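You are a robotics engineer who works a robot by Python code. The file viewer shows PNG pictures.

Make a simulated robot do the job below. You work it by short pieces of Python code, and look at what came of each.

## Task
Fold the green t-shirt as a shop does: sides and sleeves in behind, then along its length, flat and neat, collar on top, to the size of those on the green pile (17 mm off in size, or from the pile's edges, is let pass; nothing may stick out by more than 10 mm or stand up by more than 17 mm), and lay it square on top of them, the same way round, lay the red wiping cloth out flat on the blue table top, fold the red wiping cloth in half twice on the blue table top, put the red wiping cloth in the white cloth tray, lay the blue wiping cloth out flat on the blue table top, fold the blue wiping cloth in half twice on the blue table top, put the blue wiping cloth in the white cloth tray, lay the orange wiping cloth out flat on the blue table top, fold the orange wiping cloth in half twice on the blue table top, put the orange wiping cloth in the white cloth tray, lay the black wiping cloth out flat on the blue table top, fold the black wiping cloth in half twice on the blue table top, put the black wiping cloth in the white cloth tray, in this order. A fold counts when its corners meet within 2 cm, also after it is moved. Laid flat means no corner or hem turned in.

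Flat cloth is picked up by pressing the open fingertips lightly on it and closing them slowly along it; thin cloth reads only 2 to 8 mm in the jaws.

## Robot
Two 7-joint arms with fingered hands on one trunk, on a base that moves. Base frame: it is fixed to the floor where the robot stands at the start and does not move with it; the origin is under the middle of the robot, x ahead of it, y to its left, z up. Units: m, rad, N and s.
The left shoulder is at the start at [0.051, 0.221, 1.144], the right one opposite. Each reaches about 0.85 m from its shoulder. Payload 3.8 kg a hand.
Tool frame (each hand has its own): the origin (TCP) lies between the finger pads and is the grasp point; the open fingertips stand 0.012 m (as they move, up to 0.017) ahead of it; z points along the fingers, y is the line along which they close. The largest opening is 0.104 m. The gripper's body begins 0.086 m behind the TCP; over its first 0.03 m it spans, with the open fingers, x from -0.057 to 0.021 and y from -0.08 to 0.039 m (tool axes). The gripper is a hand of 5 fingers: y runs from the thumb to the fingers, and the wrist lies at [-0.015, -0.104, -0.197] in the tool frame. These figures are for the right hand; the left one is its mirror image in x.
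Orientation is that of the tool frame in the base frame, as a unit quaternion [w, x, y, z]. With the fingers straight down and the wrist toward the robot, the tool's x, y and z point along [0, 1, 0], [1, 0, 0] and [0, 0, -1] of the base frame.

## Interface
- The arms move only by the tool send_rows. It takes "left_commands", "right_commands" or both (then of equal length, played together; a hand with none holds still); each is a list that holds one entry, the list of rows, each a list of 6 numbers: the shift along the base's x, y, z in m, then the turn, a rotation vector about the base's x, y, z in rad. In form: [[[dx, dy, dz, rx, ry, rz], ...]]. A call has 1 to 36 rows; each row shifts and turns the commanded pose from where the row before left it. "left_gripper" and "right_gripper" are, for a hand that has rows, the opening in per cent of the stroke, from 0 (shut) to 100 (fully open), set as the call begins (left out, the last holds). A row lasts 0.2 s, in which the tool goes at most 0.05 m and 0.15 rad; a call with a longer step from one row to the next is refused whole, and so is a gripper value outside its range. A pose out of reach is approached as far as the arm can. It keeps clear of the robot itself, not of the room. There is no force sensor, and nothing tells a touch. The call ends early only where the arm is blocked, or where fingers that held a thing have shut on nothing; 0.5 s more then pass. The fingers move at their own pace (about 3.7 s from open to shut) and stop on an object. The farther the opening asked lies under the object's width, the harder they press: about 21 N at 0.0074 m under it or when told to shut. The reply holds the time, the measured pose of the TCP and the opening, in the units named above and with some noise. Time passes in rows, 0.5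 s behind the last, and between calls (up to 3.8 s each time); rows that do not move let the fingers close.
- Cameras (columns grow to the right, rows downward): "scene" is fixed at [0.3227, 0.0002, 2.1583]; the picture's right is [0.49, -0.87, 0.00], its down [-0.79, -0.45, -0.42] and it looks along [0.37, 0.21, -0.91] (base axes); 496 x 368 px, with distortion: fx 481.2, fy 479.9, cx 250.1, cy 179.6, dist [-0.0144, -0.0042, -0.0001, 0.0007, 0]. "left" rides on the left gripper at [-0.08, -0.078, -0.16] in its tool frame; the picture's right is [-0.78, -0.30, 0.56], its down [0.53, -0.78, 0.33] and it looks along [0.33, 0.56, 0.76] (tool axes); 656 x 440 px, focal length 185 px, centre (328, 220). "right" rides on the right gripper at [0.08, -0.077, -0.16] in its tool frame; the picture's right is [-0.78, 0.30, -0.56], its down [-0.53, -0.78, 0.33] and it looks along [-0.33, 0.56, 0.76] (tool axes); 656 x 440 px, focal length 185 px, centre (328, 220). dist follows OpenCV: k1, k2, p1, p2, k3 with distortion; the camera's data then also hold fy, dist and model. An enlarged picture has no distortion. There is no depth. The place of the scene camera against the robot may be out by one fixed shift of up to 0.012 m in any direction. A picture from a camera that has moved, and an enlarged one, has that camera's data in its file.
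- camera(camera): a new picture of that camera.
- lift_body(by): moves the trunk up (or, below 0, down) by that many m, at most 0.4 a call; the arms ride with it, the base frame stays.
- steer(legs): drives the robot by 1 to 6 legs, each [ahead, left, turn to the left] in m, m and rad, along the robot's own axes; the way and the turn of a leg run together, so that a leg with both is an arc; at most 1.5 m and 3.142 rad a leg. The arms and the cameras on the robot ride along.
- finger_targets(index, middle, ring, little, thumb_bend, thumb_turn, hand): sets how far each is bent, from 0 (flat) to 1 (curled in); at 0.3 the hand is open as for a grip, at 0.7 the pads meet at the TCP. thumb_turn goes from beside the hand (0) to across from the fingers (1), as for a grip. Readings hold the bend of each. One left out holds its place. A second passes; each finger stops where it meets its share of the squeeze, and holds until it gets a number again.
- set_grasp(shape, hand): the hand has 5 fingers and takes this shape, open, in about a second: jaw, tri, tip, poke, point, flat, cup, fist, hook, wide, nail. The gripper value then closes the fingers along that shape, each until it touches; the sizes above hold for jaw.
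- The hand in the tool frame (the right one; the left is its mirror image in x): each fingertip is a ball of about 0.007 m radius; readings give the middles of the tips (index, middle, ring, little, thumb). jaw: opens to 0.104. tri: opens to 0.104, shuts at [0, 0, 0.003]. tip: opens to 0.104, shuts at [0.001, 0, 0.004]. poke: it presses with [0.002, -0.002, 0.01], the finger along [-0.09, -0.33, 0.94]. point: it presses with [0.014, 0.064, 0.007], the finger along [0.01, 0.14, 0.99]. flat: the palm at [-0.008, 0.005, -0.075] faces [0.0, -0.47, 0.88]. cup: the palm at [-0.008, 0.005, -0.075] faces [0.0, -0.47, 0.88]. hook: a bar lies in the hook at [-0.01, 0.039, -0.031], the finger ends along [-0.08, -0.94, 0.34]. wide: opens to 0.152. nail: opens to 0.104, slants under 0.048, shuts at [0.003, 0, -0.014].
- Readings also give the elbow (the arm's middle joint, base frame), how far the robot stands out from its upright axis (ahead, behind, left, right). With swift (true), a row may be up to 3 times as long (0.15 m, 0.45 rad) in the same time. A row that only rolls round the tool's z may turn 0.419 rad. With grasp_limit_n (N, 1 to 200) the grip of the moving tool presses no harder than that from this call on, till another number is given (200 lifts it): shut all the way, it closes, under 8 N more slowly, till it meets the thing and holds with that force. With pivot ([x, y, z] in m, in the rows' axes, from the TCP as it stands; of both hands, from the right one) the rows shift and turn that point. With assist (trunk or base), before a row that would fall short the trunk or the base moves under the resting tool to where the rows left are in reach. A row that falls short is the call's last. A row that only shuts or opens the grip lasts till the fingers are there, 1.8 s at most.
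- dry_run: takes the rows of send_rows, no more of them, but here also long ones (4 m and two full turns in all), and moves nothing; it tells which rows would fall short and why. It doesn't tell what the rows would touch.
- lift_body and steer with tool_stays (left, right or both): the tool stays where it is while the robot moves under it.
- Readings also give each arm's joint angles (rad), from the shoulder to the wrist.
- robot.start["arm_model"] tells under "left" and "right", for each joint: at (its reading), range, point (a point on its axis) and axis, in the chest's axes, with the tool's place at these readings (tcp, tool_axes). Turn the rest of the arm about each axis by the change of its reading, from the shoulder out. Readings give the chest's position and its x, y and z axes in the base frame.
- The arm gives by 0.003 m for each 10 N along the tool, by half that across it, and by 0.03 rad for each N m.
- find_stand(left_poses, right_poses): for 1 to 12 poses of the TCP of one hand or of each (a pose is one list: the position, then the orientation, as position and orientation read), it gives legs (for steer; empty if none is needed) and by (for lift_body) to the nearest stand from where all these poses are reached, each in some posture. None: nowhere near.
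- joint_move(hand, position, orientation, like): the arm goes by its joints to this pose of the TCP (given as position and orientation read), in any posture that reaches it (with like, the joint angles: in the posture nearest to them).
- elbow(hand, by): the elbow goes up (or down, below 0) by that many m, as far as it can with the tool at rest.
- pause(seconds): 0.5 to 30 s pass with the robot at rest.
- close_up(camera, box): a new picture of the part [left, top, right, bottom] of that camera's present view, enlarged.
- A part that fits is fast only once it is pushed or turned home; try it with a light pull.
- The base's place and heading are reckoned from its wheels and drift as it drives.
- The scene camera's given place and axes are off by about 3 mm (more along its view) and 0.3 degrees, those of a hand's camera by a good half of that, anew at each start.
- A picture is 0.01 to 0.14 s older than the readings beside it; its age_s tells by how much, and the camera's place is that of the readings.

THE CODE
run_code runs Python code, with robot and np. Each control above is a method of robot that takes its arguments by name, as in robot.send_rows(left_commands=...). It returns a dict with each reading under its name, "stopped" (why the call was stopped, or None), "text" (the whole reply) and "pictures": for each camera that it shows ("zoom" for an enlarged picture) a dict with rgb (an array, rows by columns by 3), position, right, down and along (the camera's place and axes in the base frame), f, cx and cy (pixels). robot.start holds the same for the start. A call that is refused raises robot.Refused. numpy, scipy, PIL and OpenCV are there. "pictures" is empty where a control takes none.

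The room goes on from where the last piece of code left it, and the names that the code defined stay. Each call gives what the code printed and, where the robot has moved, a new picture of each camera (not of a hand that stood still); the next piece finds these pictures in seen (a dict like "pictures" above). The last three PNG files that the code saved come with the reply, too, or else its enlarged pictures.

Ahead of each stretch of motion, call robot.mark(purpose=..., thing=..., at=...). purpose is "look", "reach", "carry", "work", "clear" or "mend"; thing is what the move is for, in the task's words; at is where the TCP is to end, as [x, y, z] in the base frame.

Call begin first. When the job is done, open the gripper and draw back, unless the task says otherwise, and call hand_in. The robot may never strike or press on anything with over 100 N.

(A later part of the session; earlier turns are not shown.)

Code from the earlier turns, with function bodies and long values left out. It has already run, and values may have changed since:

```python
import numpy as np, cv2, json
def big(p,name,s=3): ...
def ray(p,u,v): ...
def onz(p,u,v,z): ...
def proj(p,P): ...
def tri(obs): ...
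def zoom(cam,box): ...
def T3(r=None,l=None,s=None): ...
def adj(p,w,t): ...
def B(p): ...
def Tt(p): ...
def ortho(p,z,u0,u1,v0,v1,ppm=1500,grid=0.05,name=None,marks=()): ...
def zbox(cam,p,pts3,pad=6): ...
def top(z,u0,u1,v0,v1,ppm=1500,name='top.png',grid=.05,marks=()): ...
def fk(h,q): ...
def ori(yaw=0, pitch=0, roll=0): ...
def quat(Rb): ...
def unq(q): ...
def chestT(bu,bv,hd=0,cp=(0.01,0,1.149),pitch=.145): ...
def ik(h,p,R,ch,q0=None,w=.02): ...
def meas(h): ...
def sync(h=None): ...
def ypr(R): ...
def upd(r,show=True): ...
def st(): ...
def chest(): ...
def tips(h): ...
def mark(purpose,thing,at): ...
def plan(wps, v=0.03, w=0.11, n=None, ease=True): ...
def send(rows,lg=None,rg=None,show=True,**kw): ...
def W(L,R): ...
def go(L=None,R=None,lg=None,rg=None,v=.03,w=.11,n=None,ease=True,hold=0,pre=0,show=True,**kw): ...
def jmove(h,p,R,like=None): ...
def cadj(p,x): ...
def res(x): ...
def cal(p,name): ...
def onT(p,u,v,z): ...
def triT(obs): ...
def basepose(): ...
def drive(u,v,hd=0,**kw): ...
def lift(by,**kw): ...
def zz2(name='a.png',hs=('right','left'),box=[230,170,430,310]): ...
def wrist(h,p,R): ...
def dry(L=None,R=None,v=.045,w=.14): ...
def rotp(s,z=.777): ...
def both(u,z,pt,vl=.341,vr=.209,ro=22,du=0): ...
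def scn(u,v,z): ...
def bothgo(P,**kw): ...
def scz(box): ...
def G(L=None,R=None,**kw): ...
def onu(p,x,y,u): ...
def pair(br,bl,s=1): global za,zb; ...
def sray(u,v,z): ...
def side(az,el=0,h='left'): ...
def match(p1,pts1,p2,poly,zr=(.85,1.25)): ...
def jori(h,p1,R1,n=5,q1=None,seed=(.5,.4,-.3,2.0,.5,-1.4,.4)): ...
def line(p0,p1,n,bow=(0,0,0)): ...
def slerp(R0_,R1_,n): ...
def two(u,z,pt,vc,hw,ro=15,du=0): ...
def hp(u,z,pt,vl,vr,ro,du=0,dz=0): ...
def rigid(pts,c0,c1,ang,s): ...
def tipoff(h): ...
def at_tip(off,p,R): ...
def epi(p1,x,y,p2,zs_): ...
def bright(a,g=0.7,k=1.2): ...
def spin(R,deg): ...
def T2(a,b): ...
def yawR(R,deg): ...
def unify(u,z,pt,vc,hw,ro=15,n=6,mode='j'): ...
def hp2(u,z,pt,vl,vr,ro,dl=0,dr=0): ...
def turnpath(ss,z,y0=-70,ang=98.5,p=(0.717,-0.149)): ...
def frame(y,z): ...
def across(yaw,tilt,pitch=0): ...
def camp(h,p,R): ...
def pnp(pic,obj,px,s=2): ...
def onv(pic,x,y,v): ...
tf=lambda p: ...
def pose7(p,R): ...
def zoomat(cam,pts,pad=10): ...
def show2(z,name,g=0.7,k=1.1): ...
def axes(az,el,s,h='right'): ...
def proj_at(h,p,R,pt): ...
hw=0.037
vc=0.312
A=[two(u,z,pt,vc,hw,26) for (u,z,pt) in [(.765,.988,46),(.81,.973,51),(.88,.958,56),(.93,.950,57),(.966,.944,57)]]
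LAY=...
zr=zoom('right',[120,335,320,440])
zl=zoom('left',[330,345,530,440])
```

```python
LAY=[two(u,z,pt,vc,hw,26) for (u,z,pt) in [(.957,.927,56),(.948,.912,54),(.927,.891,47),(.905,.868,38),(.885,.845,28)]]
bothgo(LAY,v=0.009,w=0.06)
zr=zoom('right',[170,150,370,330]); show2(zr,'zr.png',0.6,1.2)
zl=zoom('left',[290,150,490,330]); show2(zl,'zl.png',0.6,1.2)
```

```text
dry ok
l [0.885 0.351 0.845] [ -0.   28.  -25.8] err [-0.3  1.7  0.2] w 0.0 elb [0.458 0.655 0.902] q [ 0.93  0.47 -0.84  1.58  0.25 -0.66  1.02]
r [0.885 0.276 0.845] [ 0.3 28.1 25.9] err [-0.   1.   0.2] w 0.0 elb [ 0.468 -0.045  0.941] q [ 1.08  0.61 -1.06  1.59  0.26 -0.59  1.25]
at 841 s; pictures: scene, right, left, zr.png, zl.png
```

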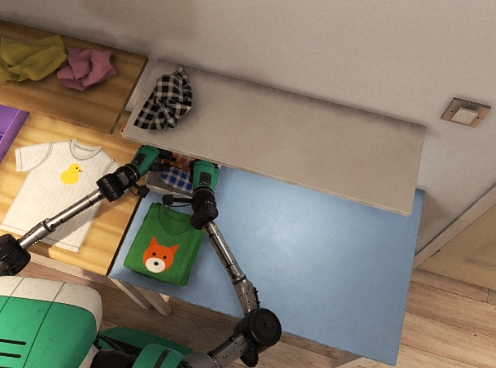

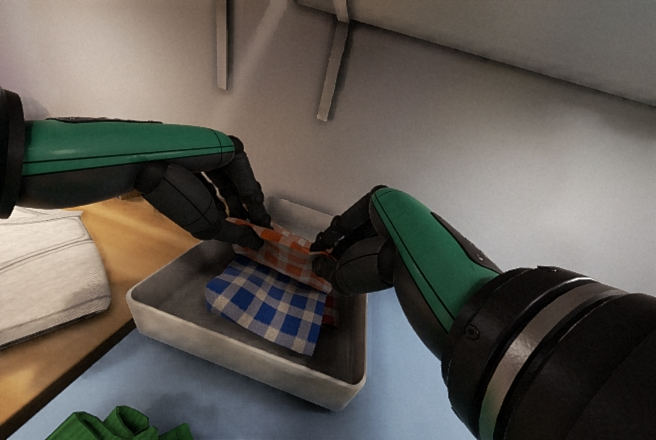

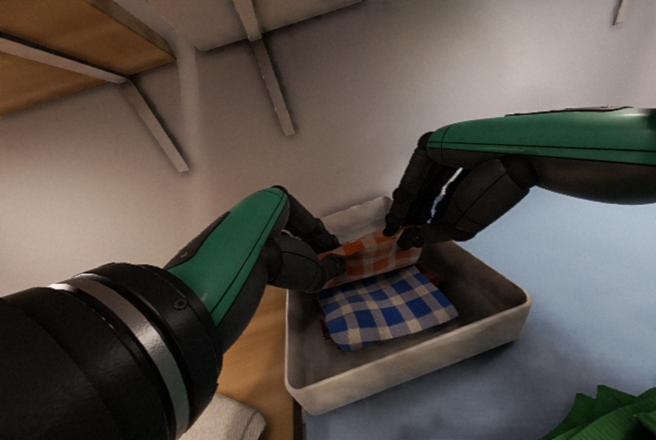

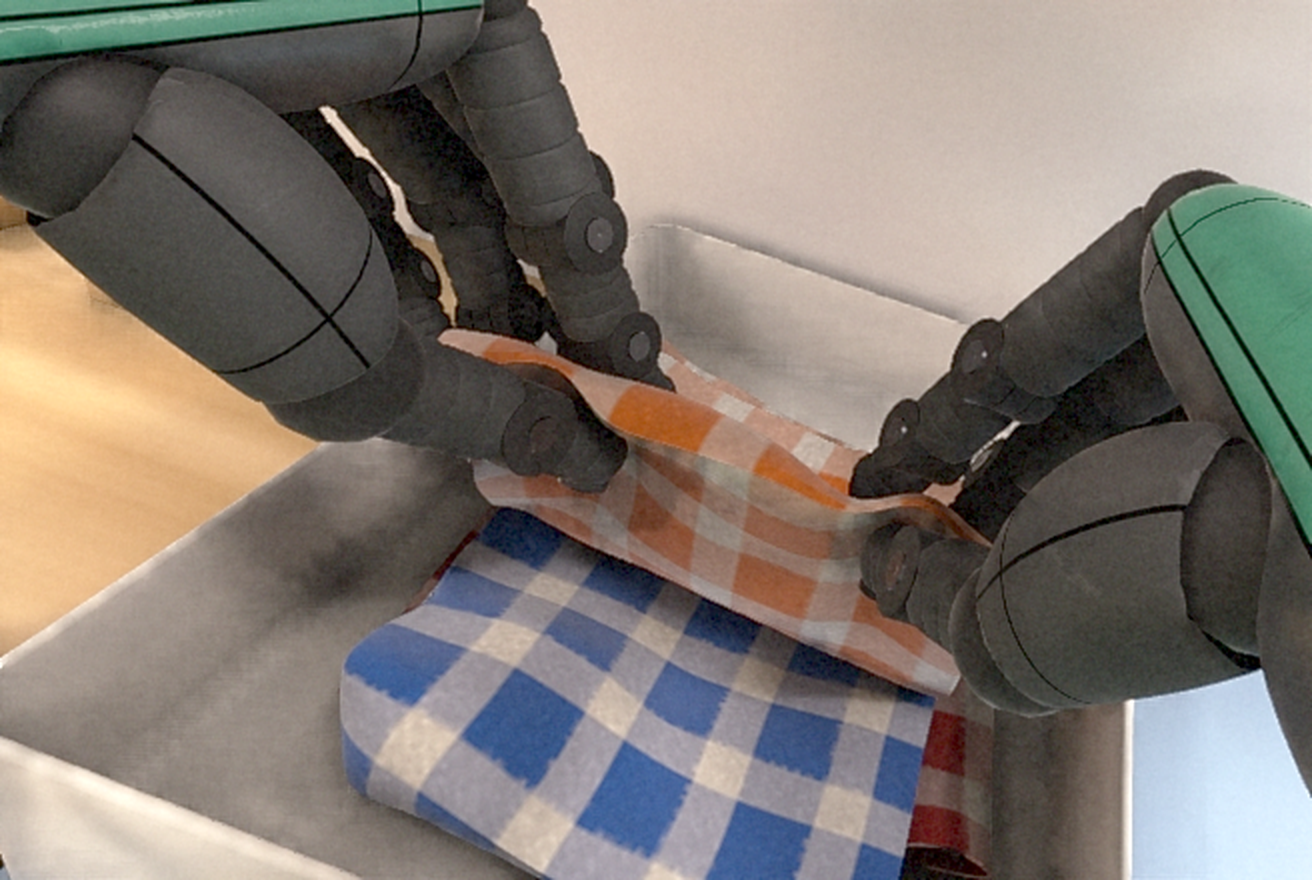

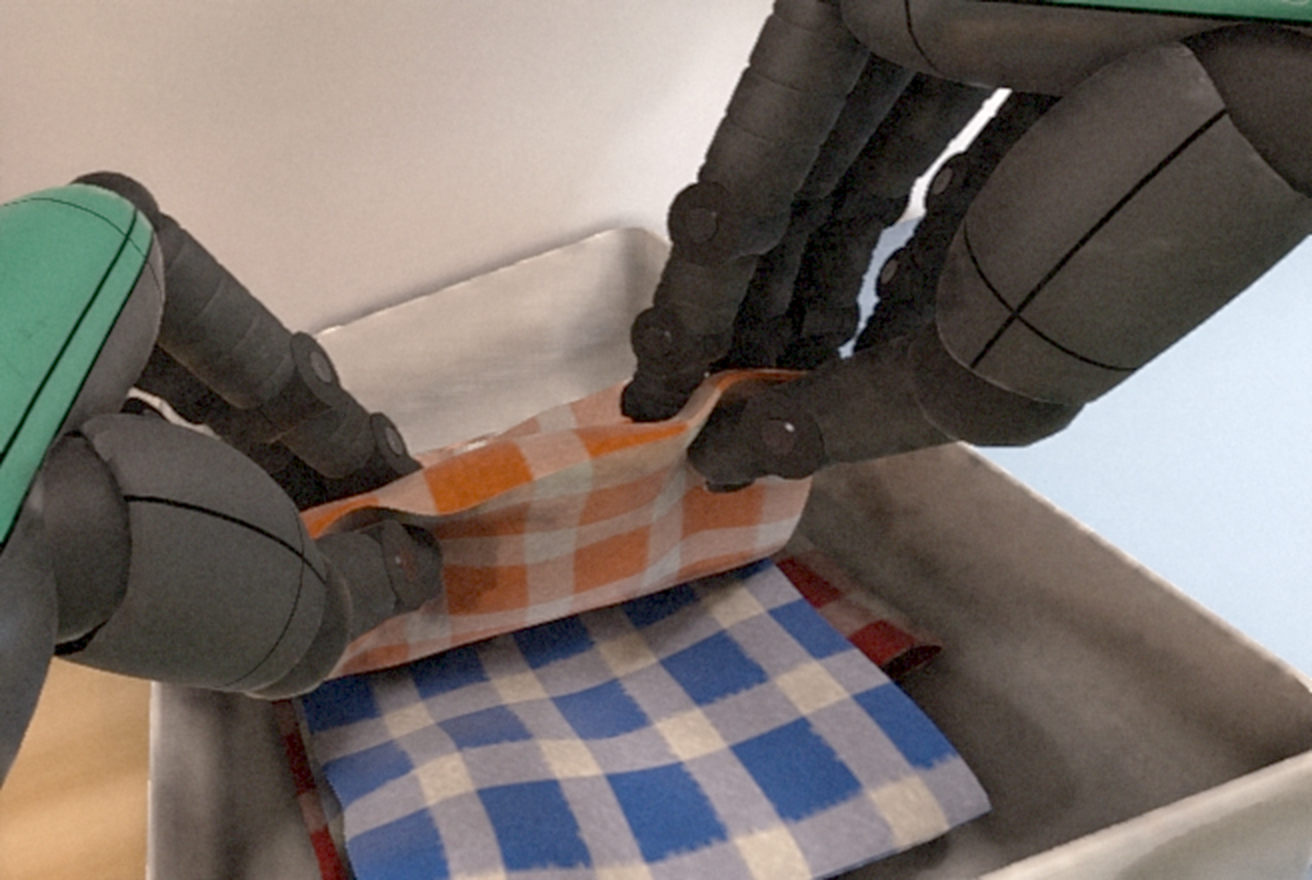

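```python
LAY=[two(u,z,pt,vc,hw,26) for (u,z,pt) in [(.872,.828,19),(.863,.814,12)]]
bothgo(LAY,v=0.009,w=0.06)
print(tips('left'))
zr=zoom('right',[190,160,370,320]); show2(zr,'zr.png',0.6,1.2)
zl=zoom('left',[290,160,470,320]); show2(zl,'zl.png',0.6,1.2)
```

```text
dry ok
l [0.863 0.35  0.814] [  0.1  12.  -26.1] err [-0.2  1.5  0.1] w 0.0 elb [0.469 0.655 0.915] q [ 1.    0.47 -0.87  1.54  0.53 -0.86  0.96]
r [0.864 0.277 0.814] [ 0.2 12.2 25.9] err [0.5 1.5 0.1] w 0.0 elb [ 0.483 -0.047  0.963] q [ 1.2   0.62 -1.16  1.55  0.64 -0.74  1.14]
[[0.865 0.345 0.814]
 [0.869 0.358 0.806]
 [0.865 0.376 0.803]
 [0.866 0.395 0.806]
 [0.853 0.349 0.808]]
at 844 s; pictures: scene, right, left, zr.png, zl.png
```

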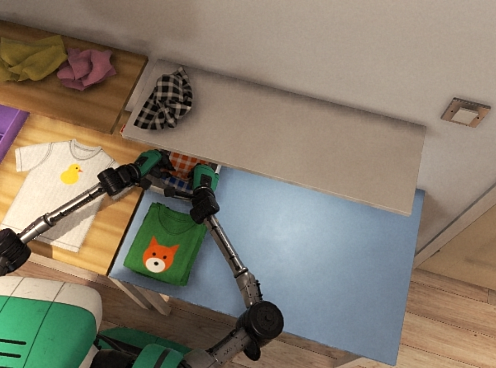

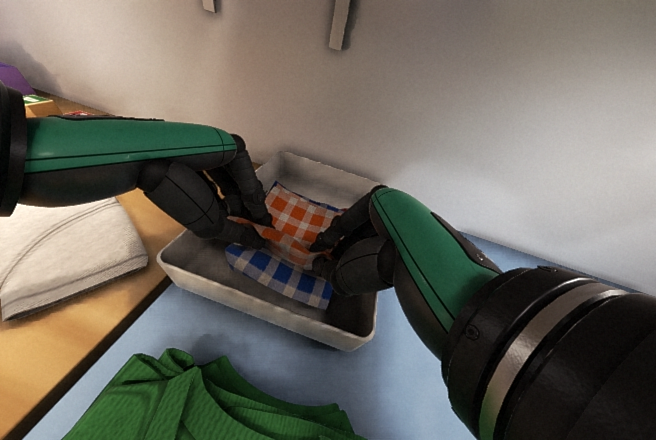

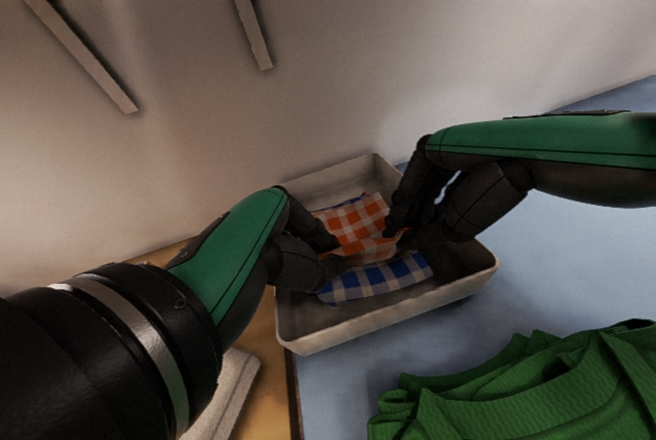

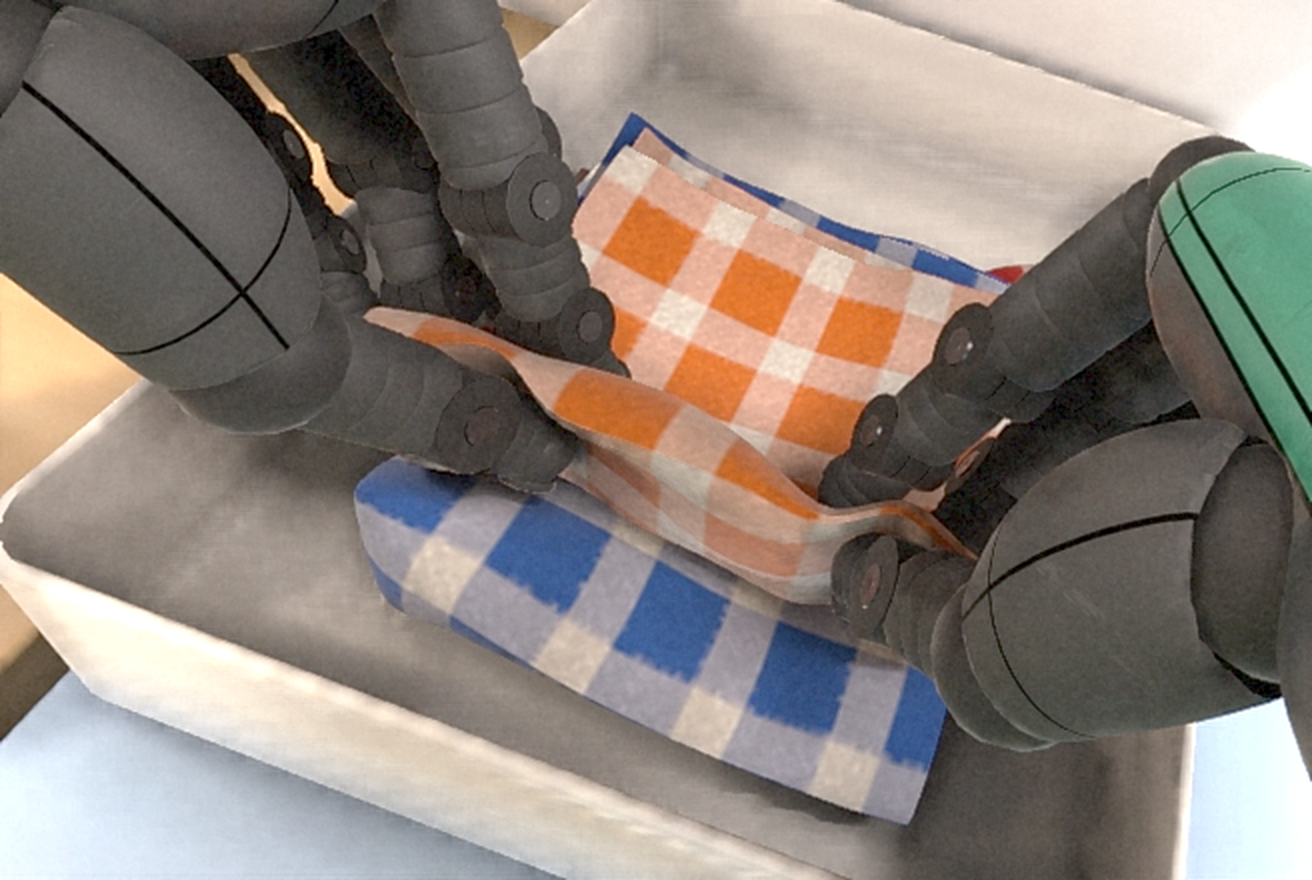

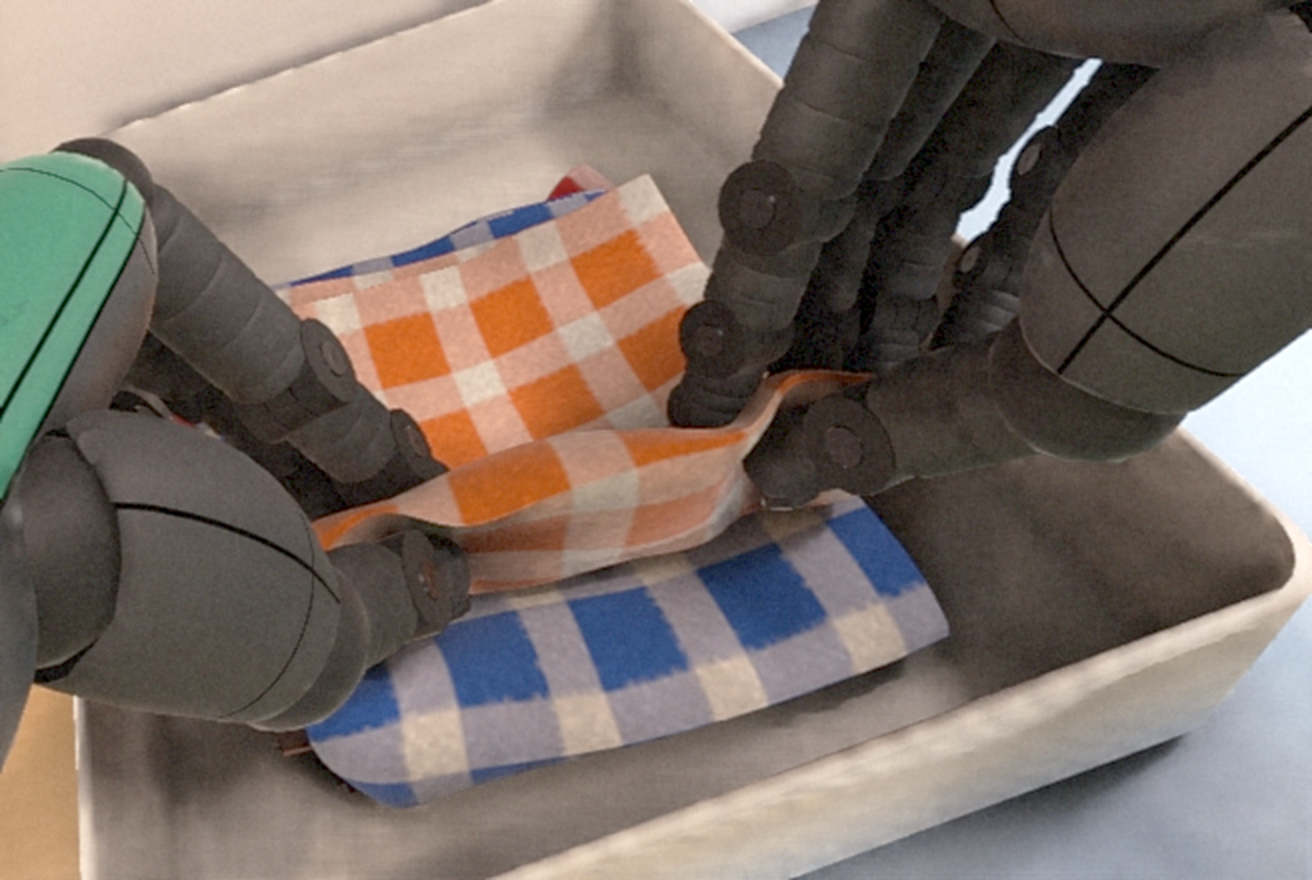

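```python
P=[two(.855,.818,12,vc,hw,26),two(.842,.834,15,vc,hw,26),two(.832,.878,24,vc,hw+0.006,26)]
mark('clear','orange wiping cloth',(0.832,vc,0.878))
bothgo(P,lg=24,rg=24,pre=4,v=0.01,w=0.06)
top(0.785,0.74,1.0,0.18,0.45,3200,'top.png')
zr=zoom('right',[180,200,380,380]); show2(zr,'zr.png',0.6,1.2)
zl=zoom('left',[270,200,470,380]); show2(zl,'zl.png',0.6,1.2)
```

```text
dry ok
l [0.831 0.357 0.878] [ -0.   24.1 -26. ] err [-0.6  1.8  0. ] w 0.0263 elb [0.445 0.688 0.911] q [ 0.91  0.59 -0.82  1.84  0.33 -0.86  1.08]
r [0.832 0.27  0.878] [-0.  24.1 25.9] err [ 0.3  1.3 -0.2] w 0.0232 elb [ 0.455 -0.079  0.96 ] q [ 1.11  0.75 -1.06  1.85  0.36 -0.78  1.29]
at 848 s; pictures: scene, right, left, top.png, zr.png, zl.png
```

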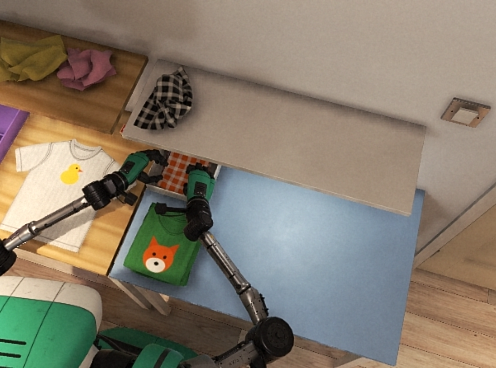

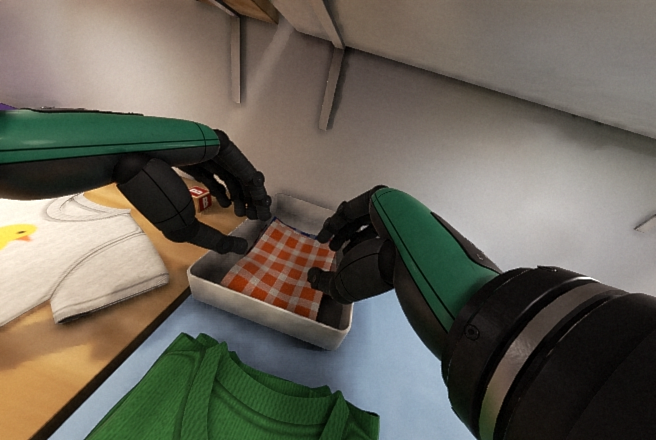

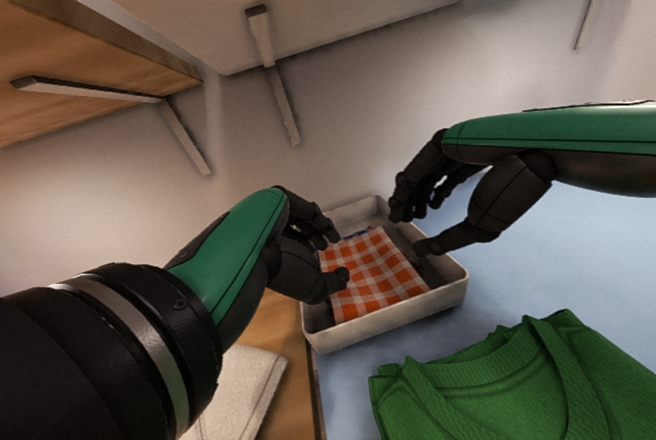

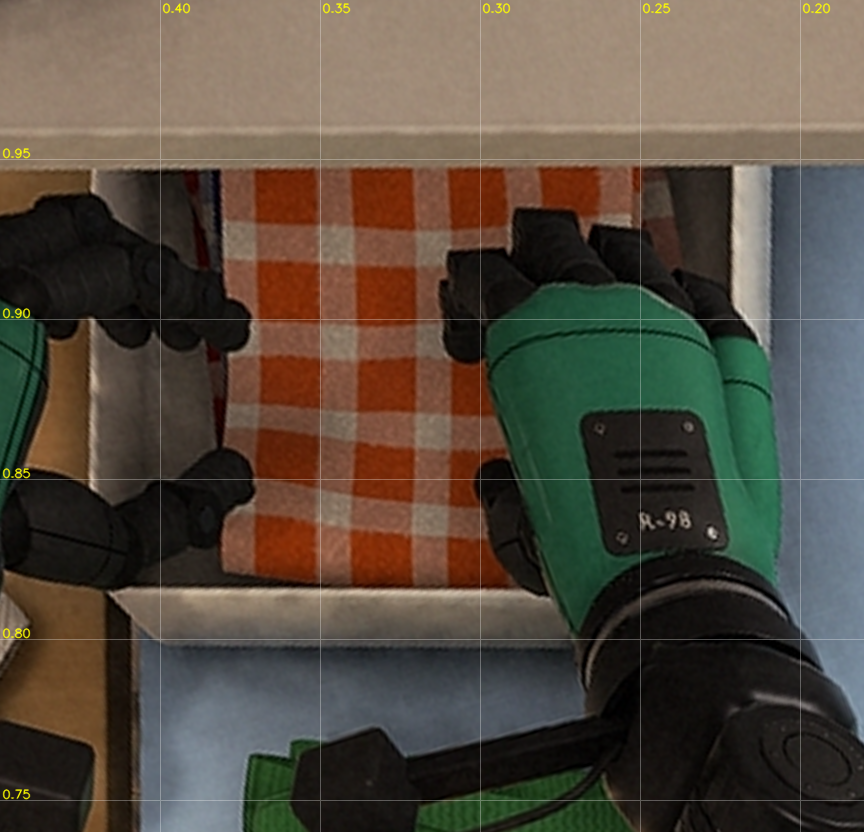

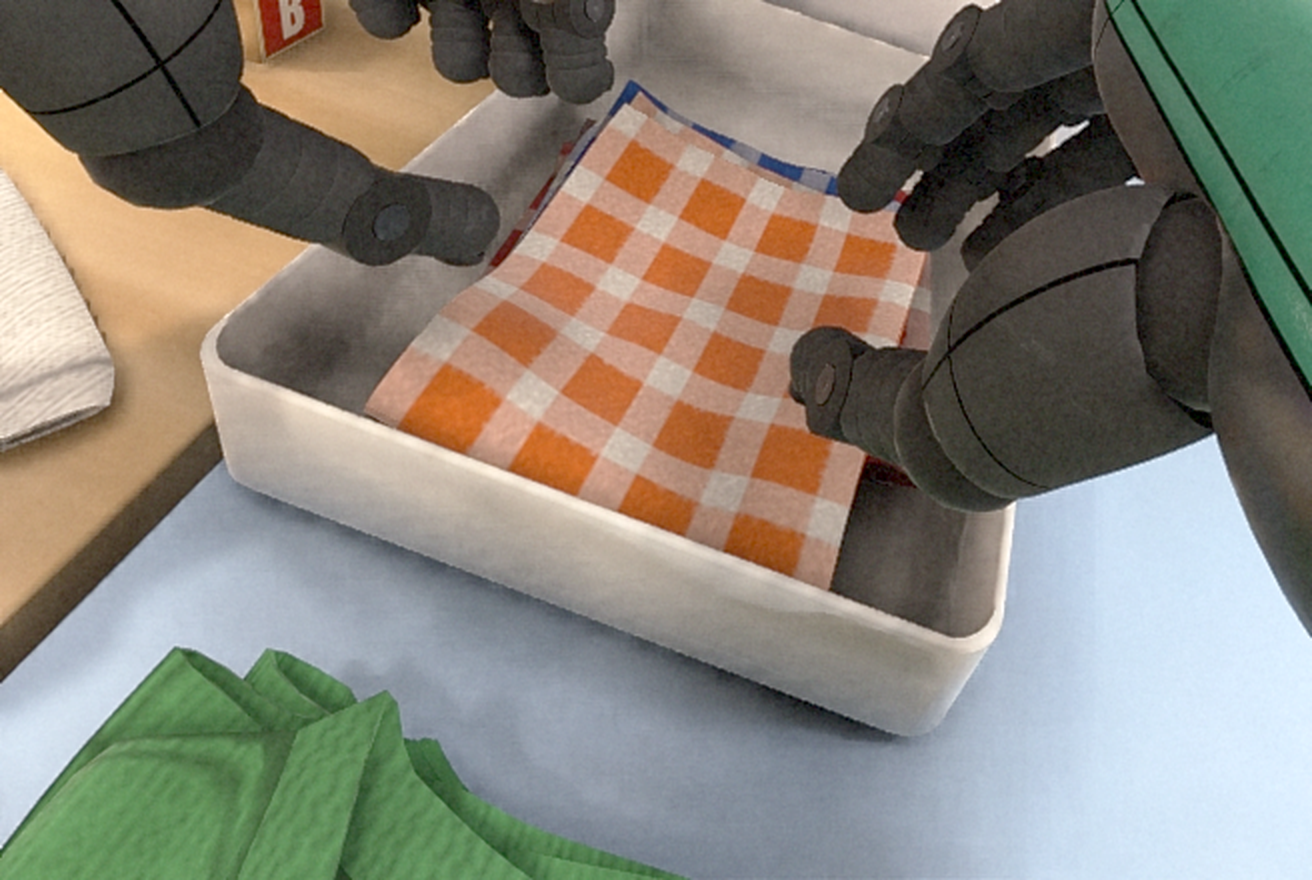

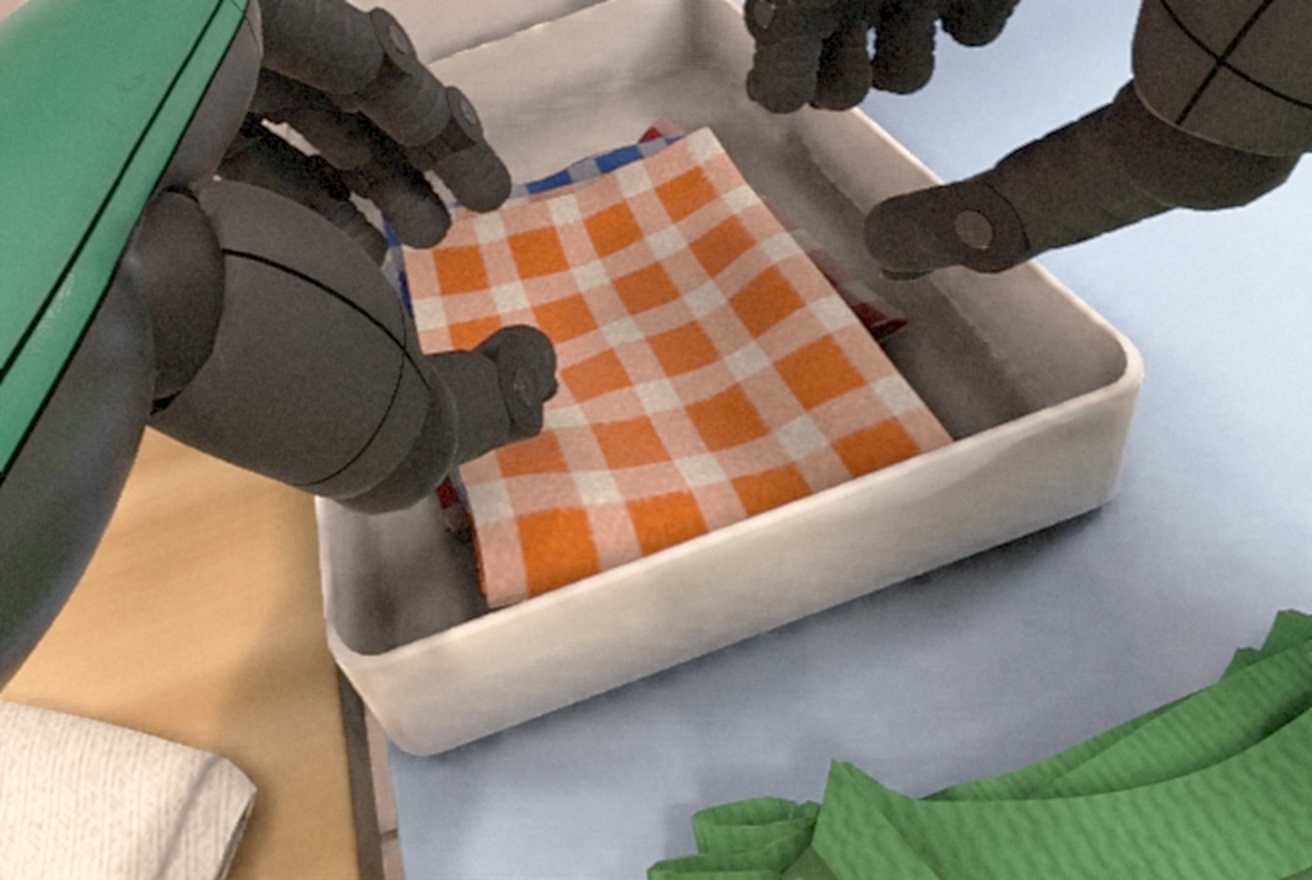

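```python
z=zoomat('right',[(0.92,0.385,0.78),(0.985,0.385,0.795),(0.975,0.34,0.785)],pad=5); show2(z,'zr.png',0.6,1.2)
top(1.11,0.79,1.08,0.22,0.48,3200,'top.png')
z=zoom('scene',[120,55,210,140]); show2(z,'zs.png',0.6,1.2)
```

```text
at 848 s; pictures: zr.png, top.png, zs.png
```

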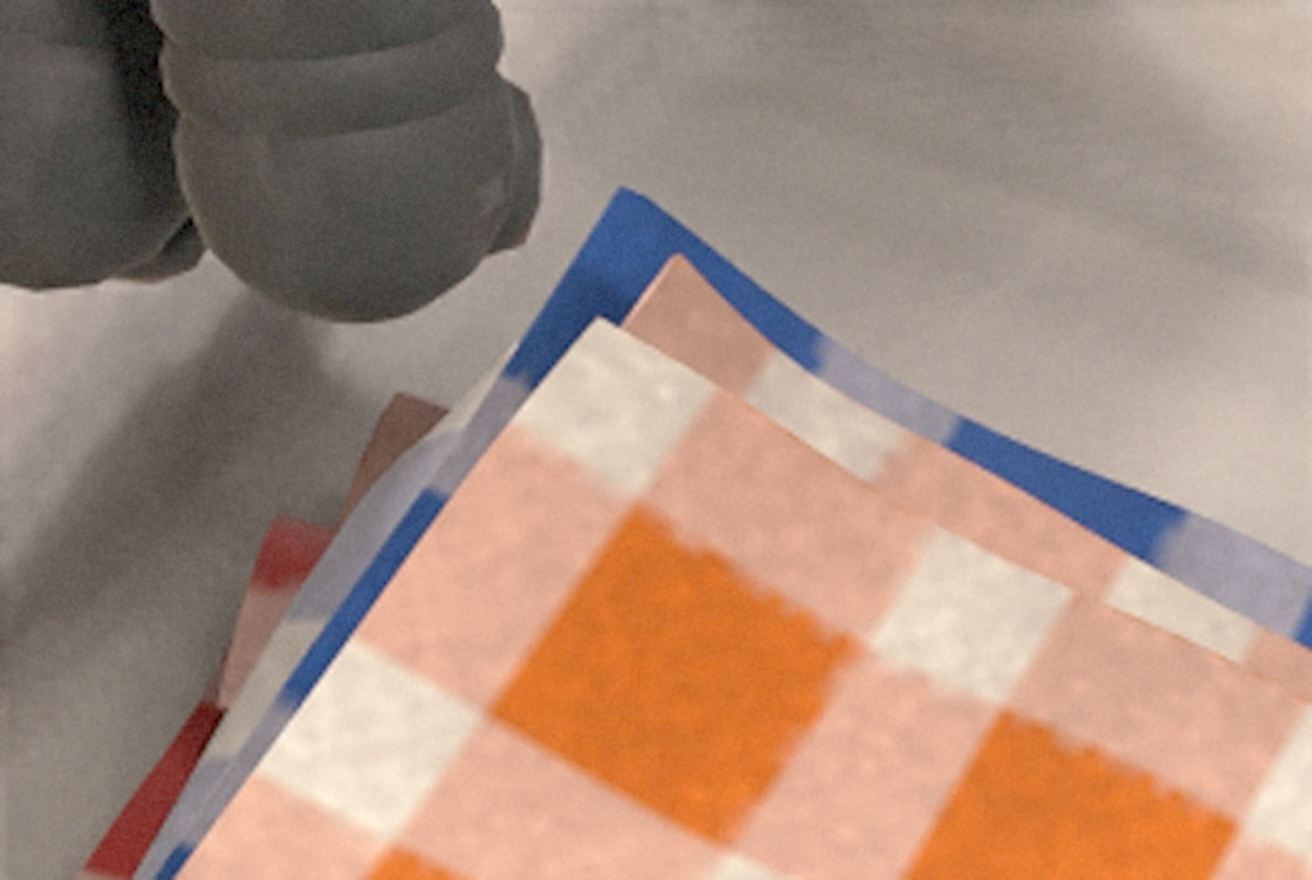

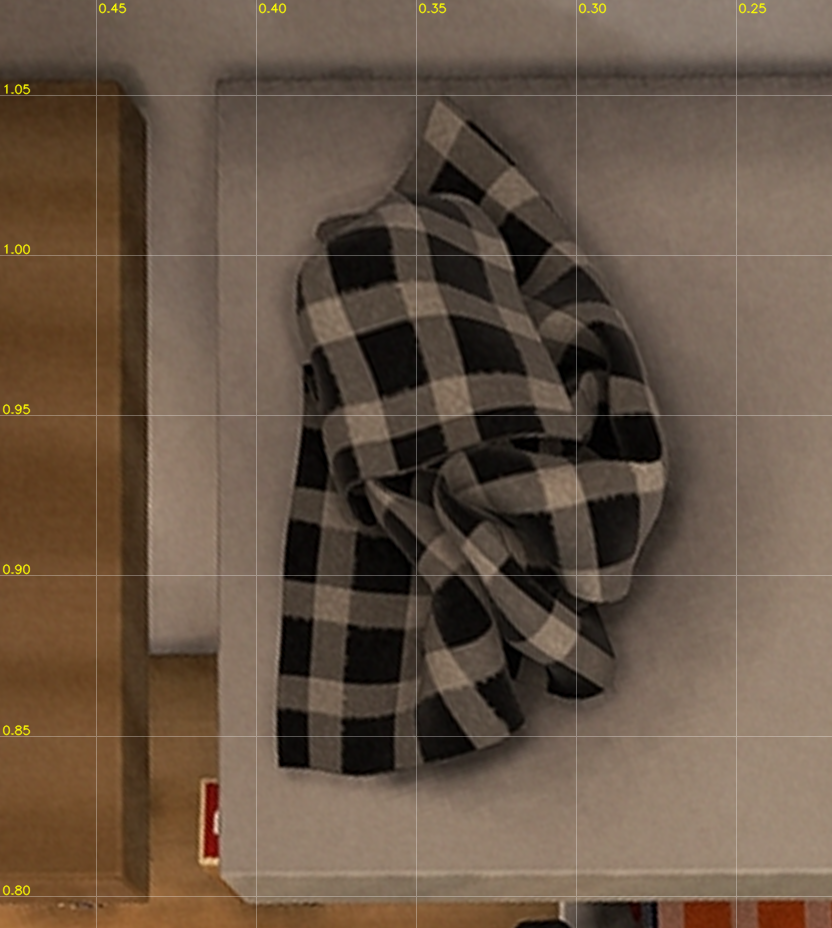

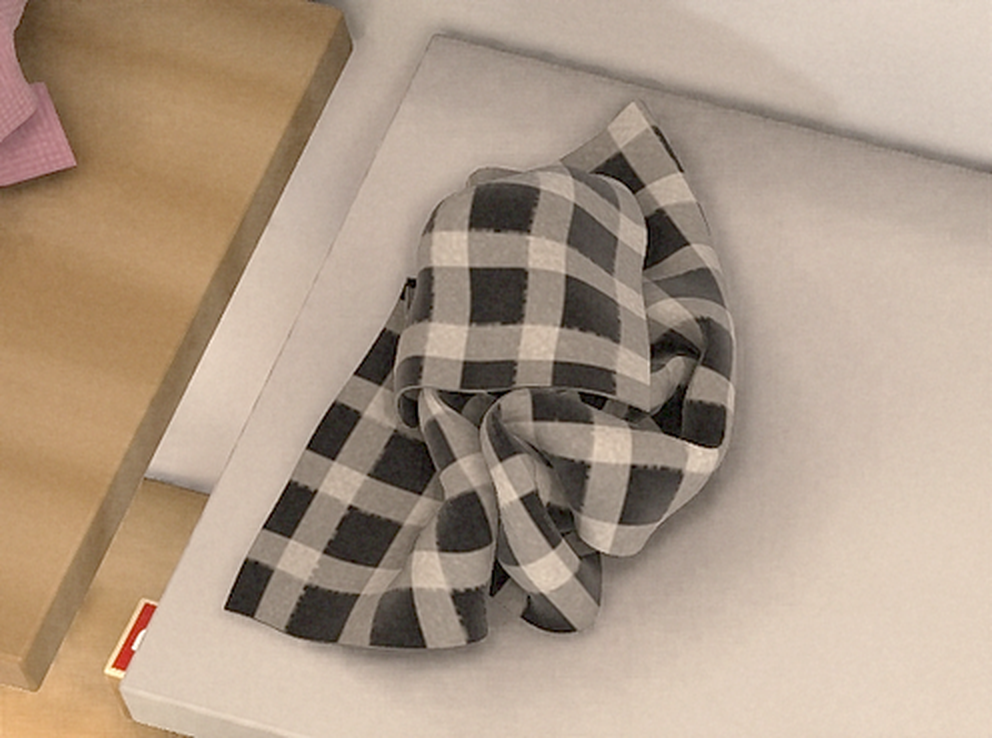

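```python
print(np.round(side(80,4,'right'),2)); print(np.round(side(-80,4,'left'),2))
L=[((0.79,0.37,0.91),ori(0,36,-20)),((0.755,0.39,0.95),ori(0,52,-10)),((0.745,0.405,0.985),ori(0,62,-2))]
R=[((0.79,0.25,0.905),ori(0,30,30)),((0.745,0.20,0.935),ori(0,32,40)),((0.715,0.15,0.96),ori(0,30,52))]
print(dry(L,R))
for h,Q in (('left',L),('right',R)):
    for p,Rr in Q: print(h,wrist(h,np.array(p),Rr),camp(h,np.array(p),Rr))
```

```text
[[-0.01  0.98  0.17]
 [-0.07 -0.17  0.98]
 [ 1.   -0.    0.07]]
[[ 0.01  0.98  0.17]
 [-0.07  0.17 -0.98]
 [-1.    0.    0.07]]
dry ok
True
left [0.6   0.451 0.994] [0.622 0.35  1.008]
left [0.54  0.439 0.986] [0.572 0.339 0.994]
left [0.523 0.427 0.985] [0.565 0.331 0.993]
right [0.618 0.139 0.994] [0.633 0.239 1.021]
right [0.582 0.062 1.   ] [0.587 0.158 1.041]
right [ 0.57  -0.014  1.003] [0.567 0.073 1.061]
at 848 s; pictures: scene
```

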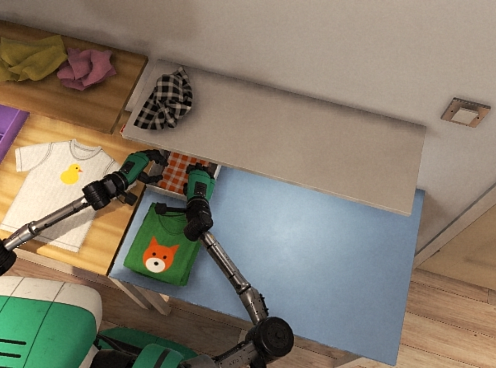

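```python
mark('reach','black wiping cloth',(0.65,0.365,1.095))
G(L,R,lg=58,rg=30,v=0.025,w=0.11,show=False)
drive(0.10,0.28)
lift(0.11)
st()
zl=zoom('left',[250,120,470,300]); show2(zl,'zl.png',0.6,1.2)
```

```text
dry ok
l [0.65  0.367 0.985] [-0.3 61.8 -1.9] err [0. 0. 0.] w 0.0599 elb [0.287 0.669 0.879] q [ 0.63  0.67 -0.85  2.33 -0.73 -1.12  1.23]
r [0.621 0.113 0.959] [ 0.4 30.  51.7] err [0. 0. 0.] w 0.028 elb [ 0.202 -0.227  1.056] q [ 0.31  1.47 -0.35  2.19  0.22  0.04  1.88]
base [ 0.101  0.281 -0.001] [0.58, 0.38, 0.45, 0.58]
l [0.65  0.367 1.093] [-0.3 61.8 -2.1] err [0. 0. 0.] w 0.0599 elb [0.189 0.544 0.926] q [ 0.18  0.18 -0.46  2.2  -0.72 -0.7   0.76]
r [0.621 0.113 1.069] [ 0.3 29.9 52. ] err [0. 0. 0.] w 0.028 elb [ 0.2   -0.221  1.172] q [ 0.94  1.4  -1.12  2.05  0.42  0.07  1.69]
[0.094 0.283 1.215] [ 0.997  0.001 -0.078] [-0.286, 0.171]
l [0.65  0.367 1.093] [-0.3 61.8 -2.1] err [0. 0. 0.] w 0.0599 elb [0.189 0.544 0.926] q [ 0.18  0.18 -0.46  2.2  -0.72 -0.7   0.76]
r [0.621 0.113 1.069] [ 0.3 29.9 52. ] err [0. 0. 0.] w 0.028 elb [ 0.2   -0.221  1.172] q [ 0.94  1.4  -1.12  2.05  0.42  0.07  1.69]
at 854 s; pictures: scene, right, left, zl.png
```

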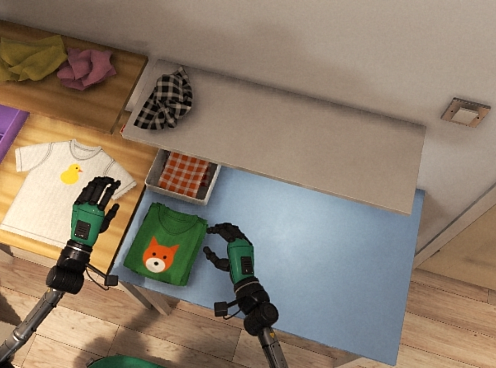

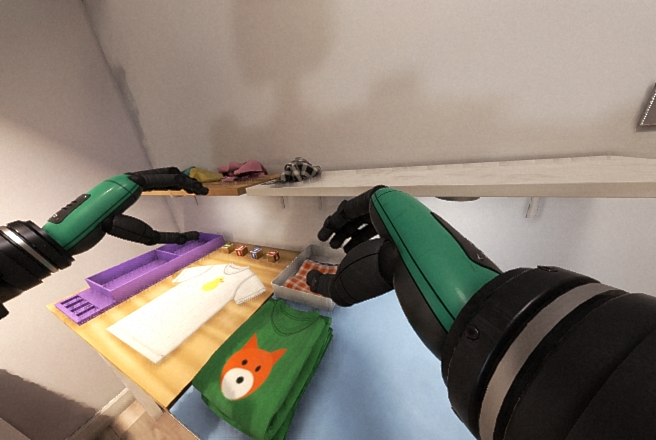

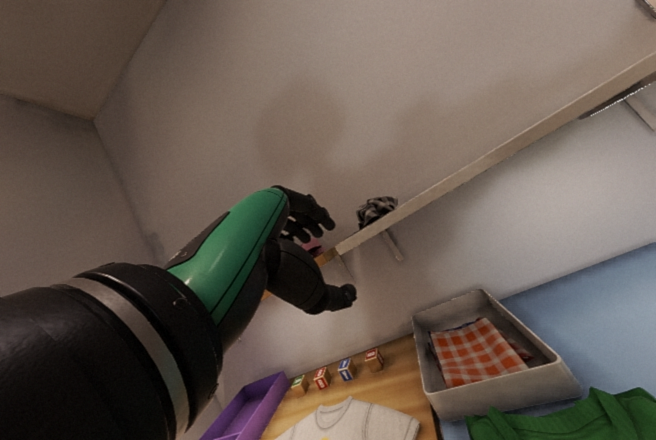

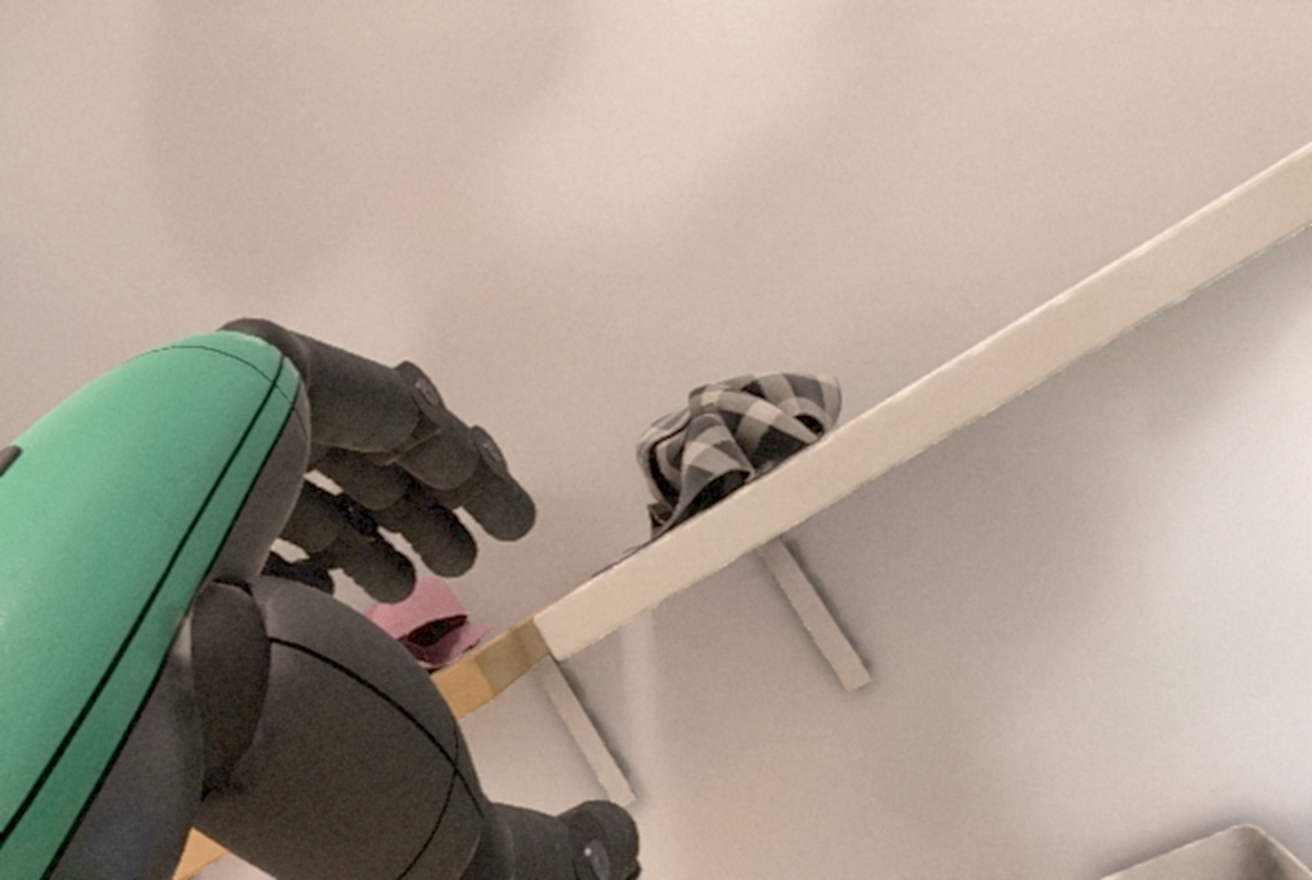

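```python
zr=zoom('right',[235,145,335,205]); show2(zr,'zr.png',0.6,1.2)
print(onT(zl,533/2,617/2,1.095) if False else '', Tt(np.array(zl['position'])), Tt(np.array(zr['position'])))
def onu(pic,x,y,u):
    c=Tt(np.array(pic['position'])); d=np.array(pic['along'])+np.array(pic['right'])*(x-pic['cx'])/pic['f']+np.array(pic['down'])*(y-pic['cy'])/pic['f']
    d=Tt(np.array(pic['position'])+d)-c
    return np.round(c+d*(u-c[0])/d[0],4)
print(onu(zl,533/2,617/2,0.816),onu(zl,556/2,660/2,0.816),onu(zl,1310/2,143/2,0.816),onu(zl,593/2,577/2,0.845))
top(1.097,0.79,0.95,0.28,0.45,5000,'top.png',0.02)
```

```text
[0.47  0.294 1.102] [0.473 0.034 1.17 ]
[0.816 0.419 1.097] [0.816 0.42  1.078] [0.816 0.124 1.1  ] [0.845 0.397 1.098]
at 854 s; pictures: zr.png, top.png
```

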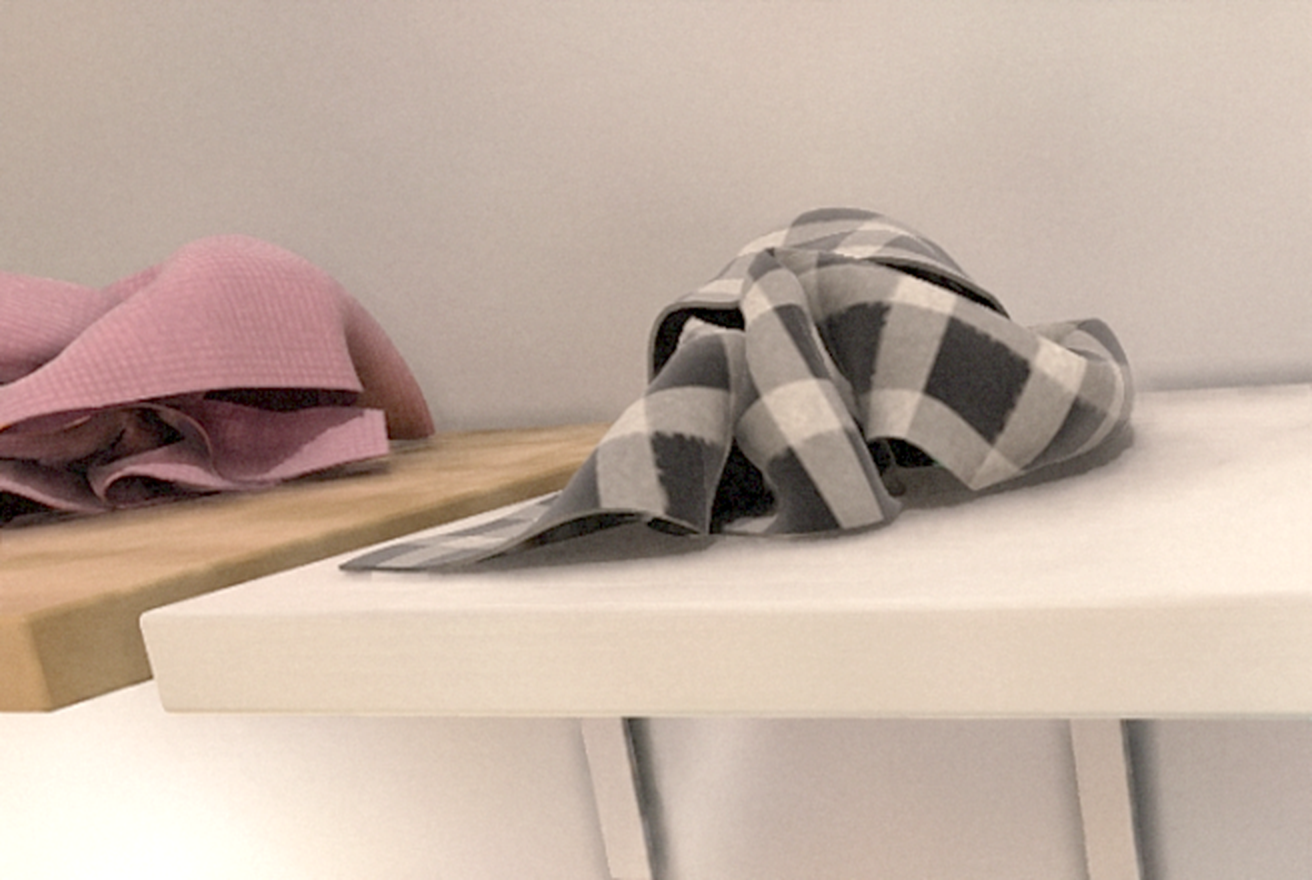

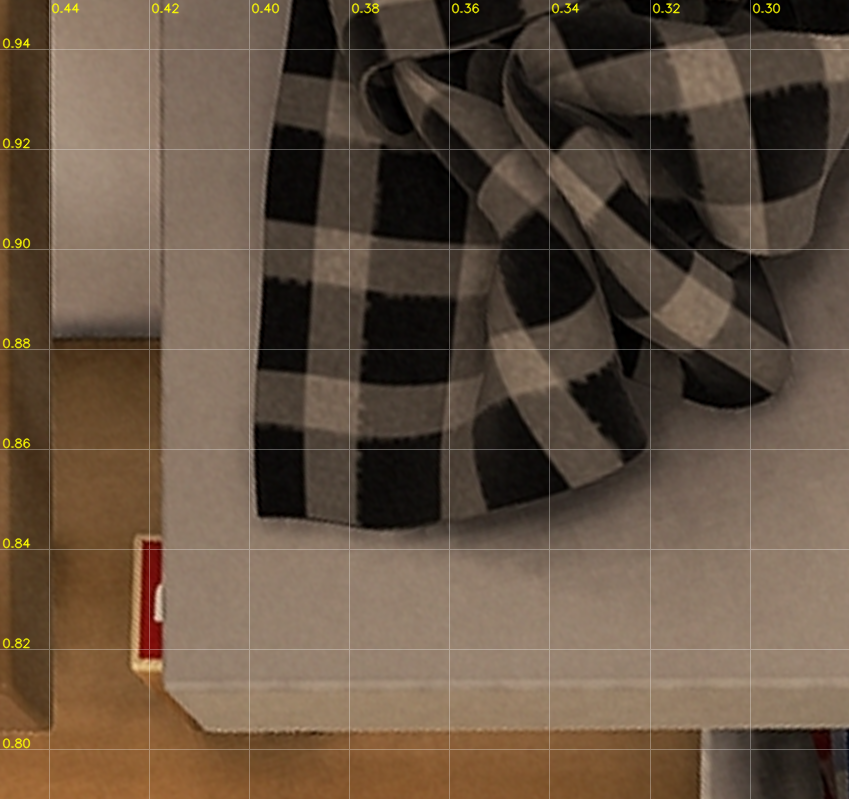

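```python
print(T2((143,617),(533,617)),T2((163,712),(556,660)),T2((340,568),(593,577)))
Rl=ori(0,66,0); vb=0.376
L=[((0.73,0.372,1.092),ori(0,64,-1)),((0.81,vb,1.089),Rl),((0.850,vb,1.087),Rl),((0.856,vb,1.0745),Rl)]
mark('reach','black wiping cloth',(0.856,vb,1.0745))
G(L,None,v=0.018)
print(tips('left'))
zr=zoom('right',[235,145,335,205]); show2(zr,'zr.png',0.6,1.2)
top(1.097,0.77,0.95,0.28,0.46,4500,'top.png',0.02)
```

```text
([0.817, 0.419, 1.096], np.float64(3.1)) ([0.818, 0.42, 1.077], np.float64(2.5)) ([0.85, 0.398, 1.098], np.float64(0.9))
dry ok
l [0.856 0.377 1.075] [-0.1 66.3  0.3] err [-0.2  1.1  1. ] w 0.0599 elb [0.347 0.549 1.015] q [ 0.83  0.22 -0.67  1.27 -1.08 -0.55  1.54]
r [0.62  0.113 1.07 ] [ 0.3 30.  51.9] err [-0.3 -0.   1.3] w 0.028 elb [ 0.199 -0.221  1.173] q [ 0.94  1.4  -1.12  2.05  0.42  0.07  1.69]
[[0.874 0.371 1.108]
 [0.874 0.388 1.108]
 [0.87  0.403 1.11 ]
 [0.861 0.418 1.117]
 [0.843 0.377 1.038]]
at 857 s; pictures: scene, left, zr.png, top.png
```

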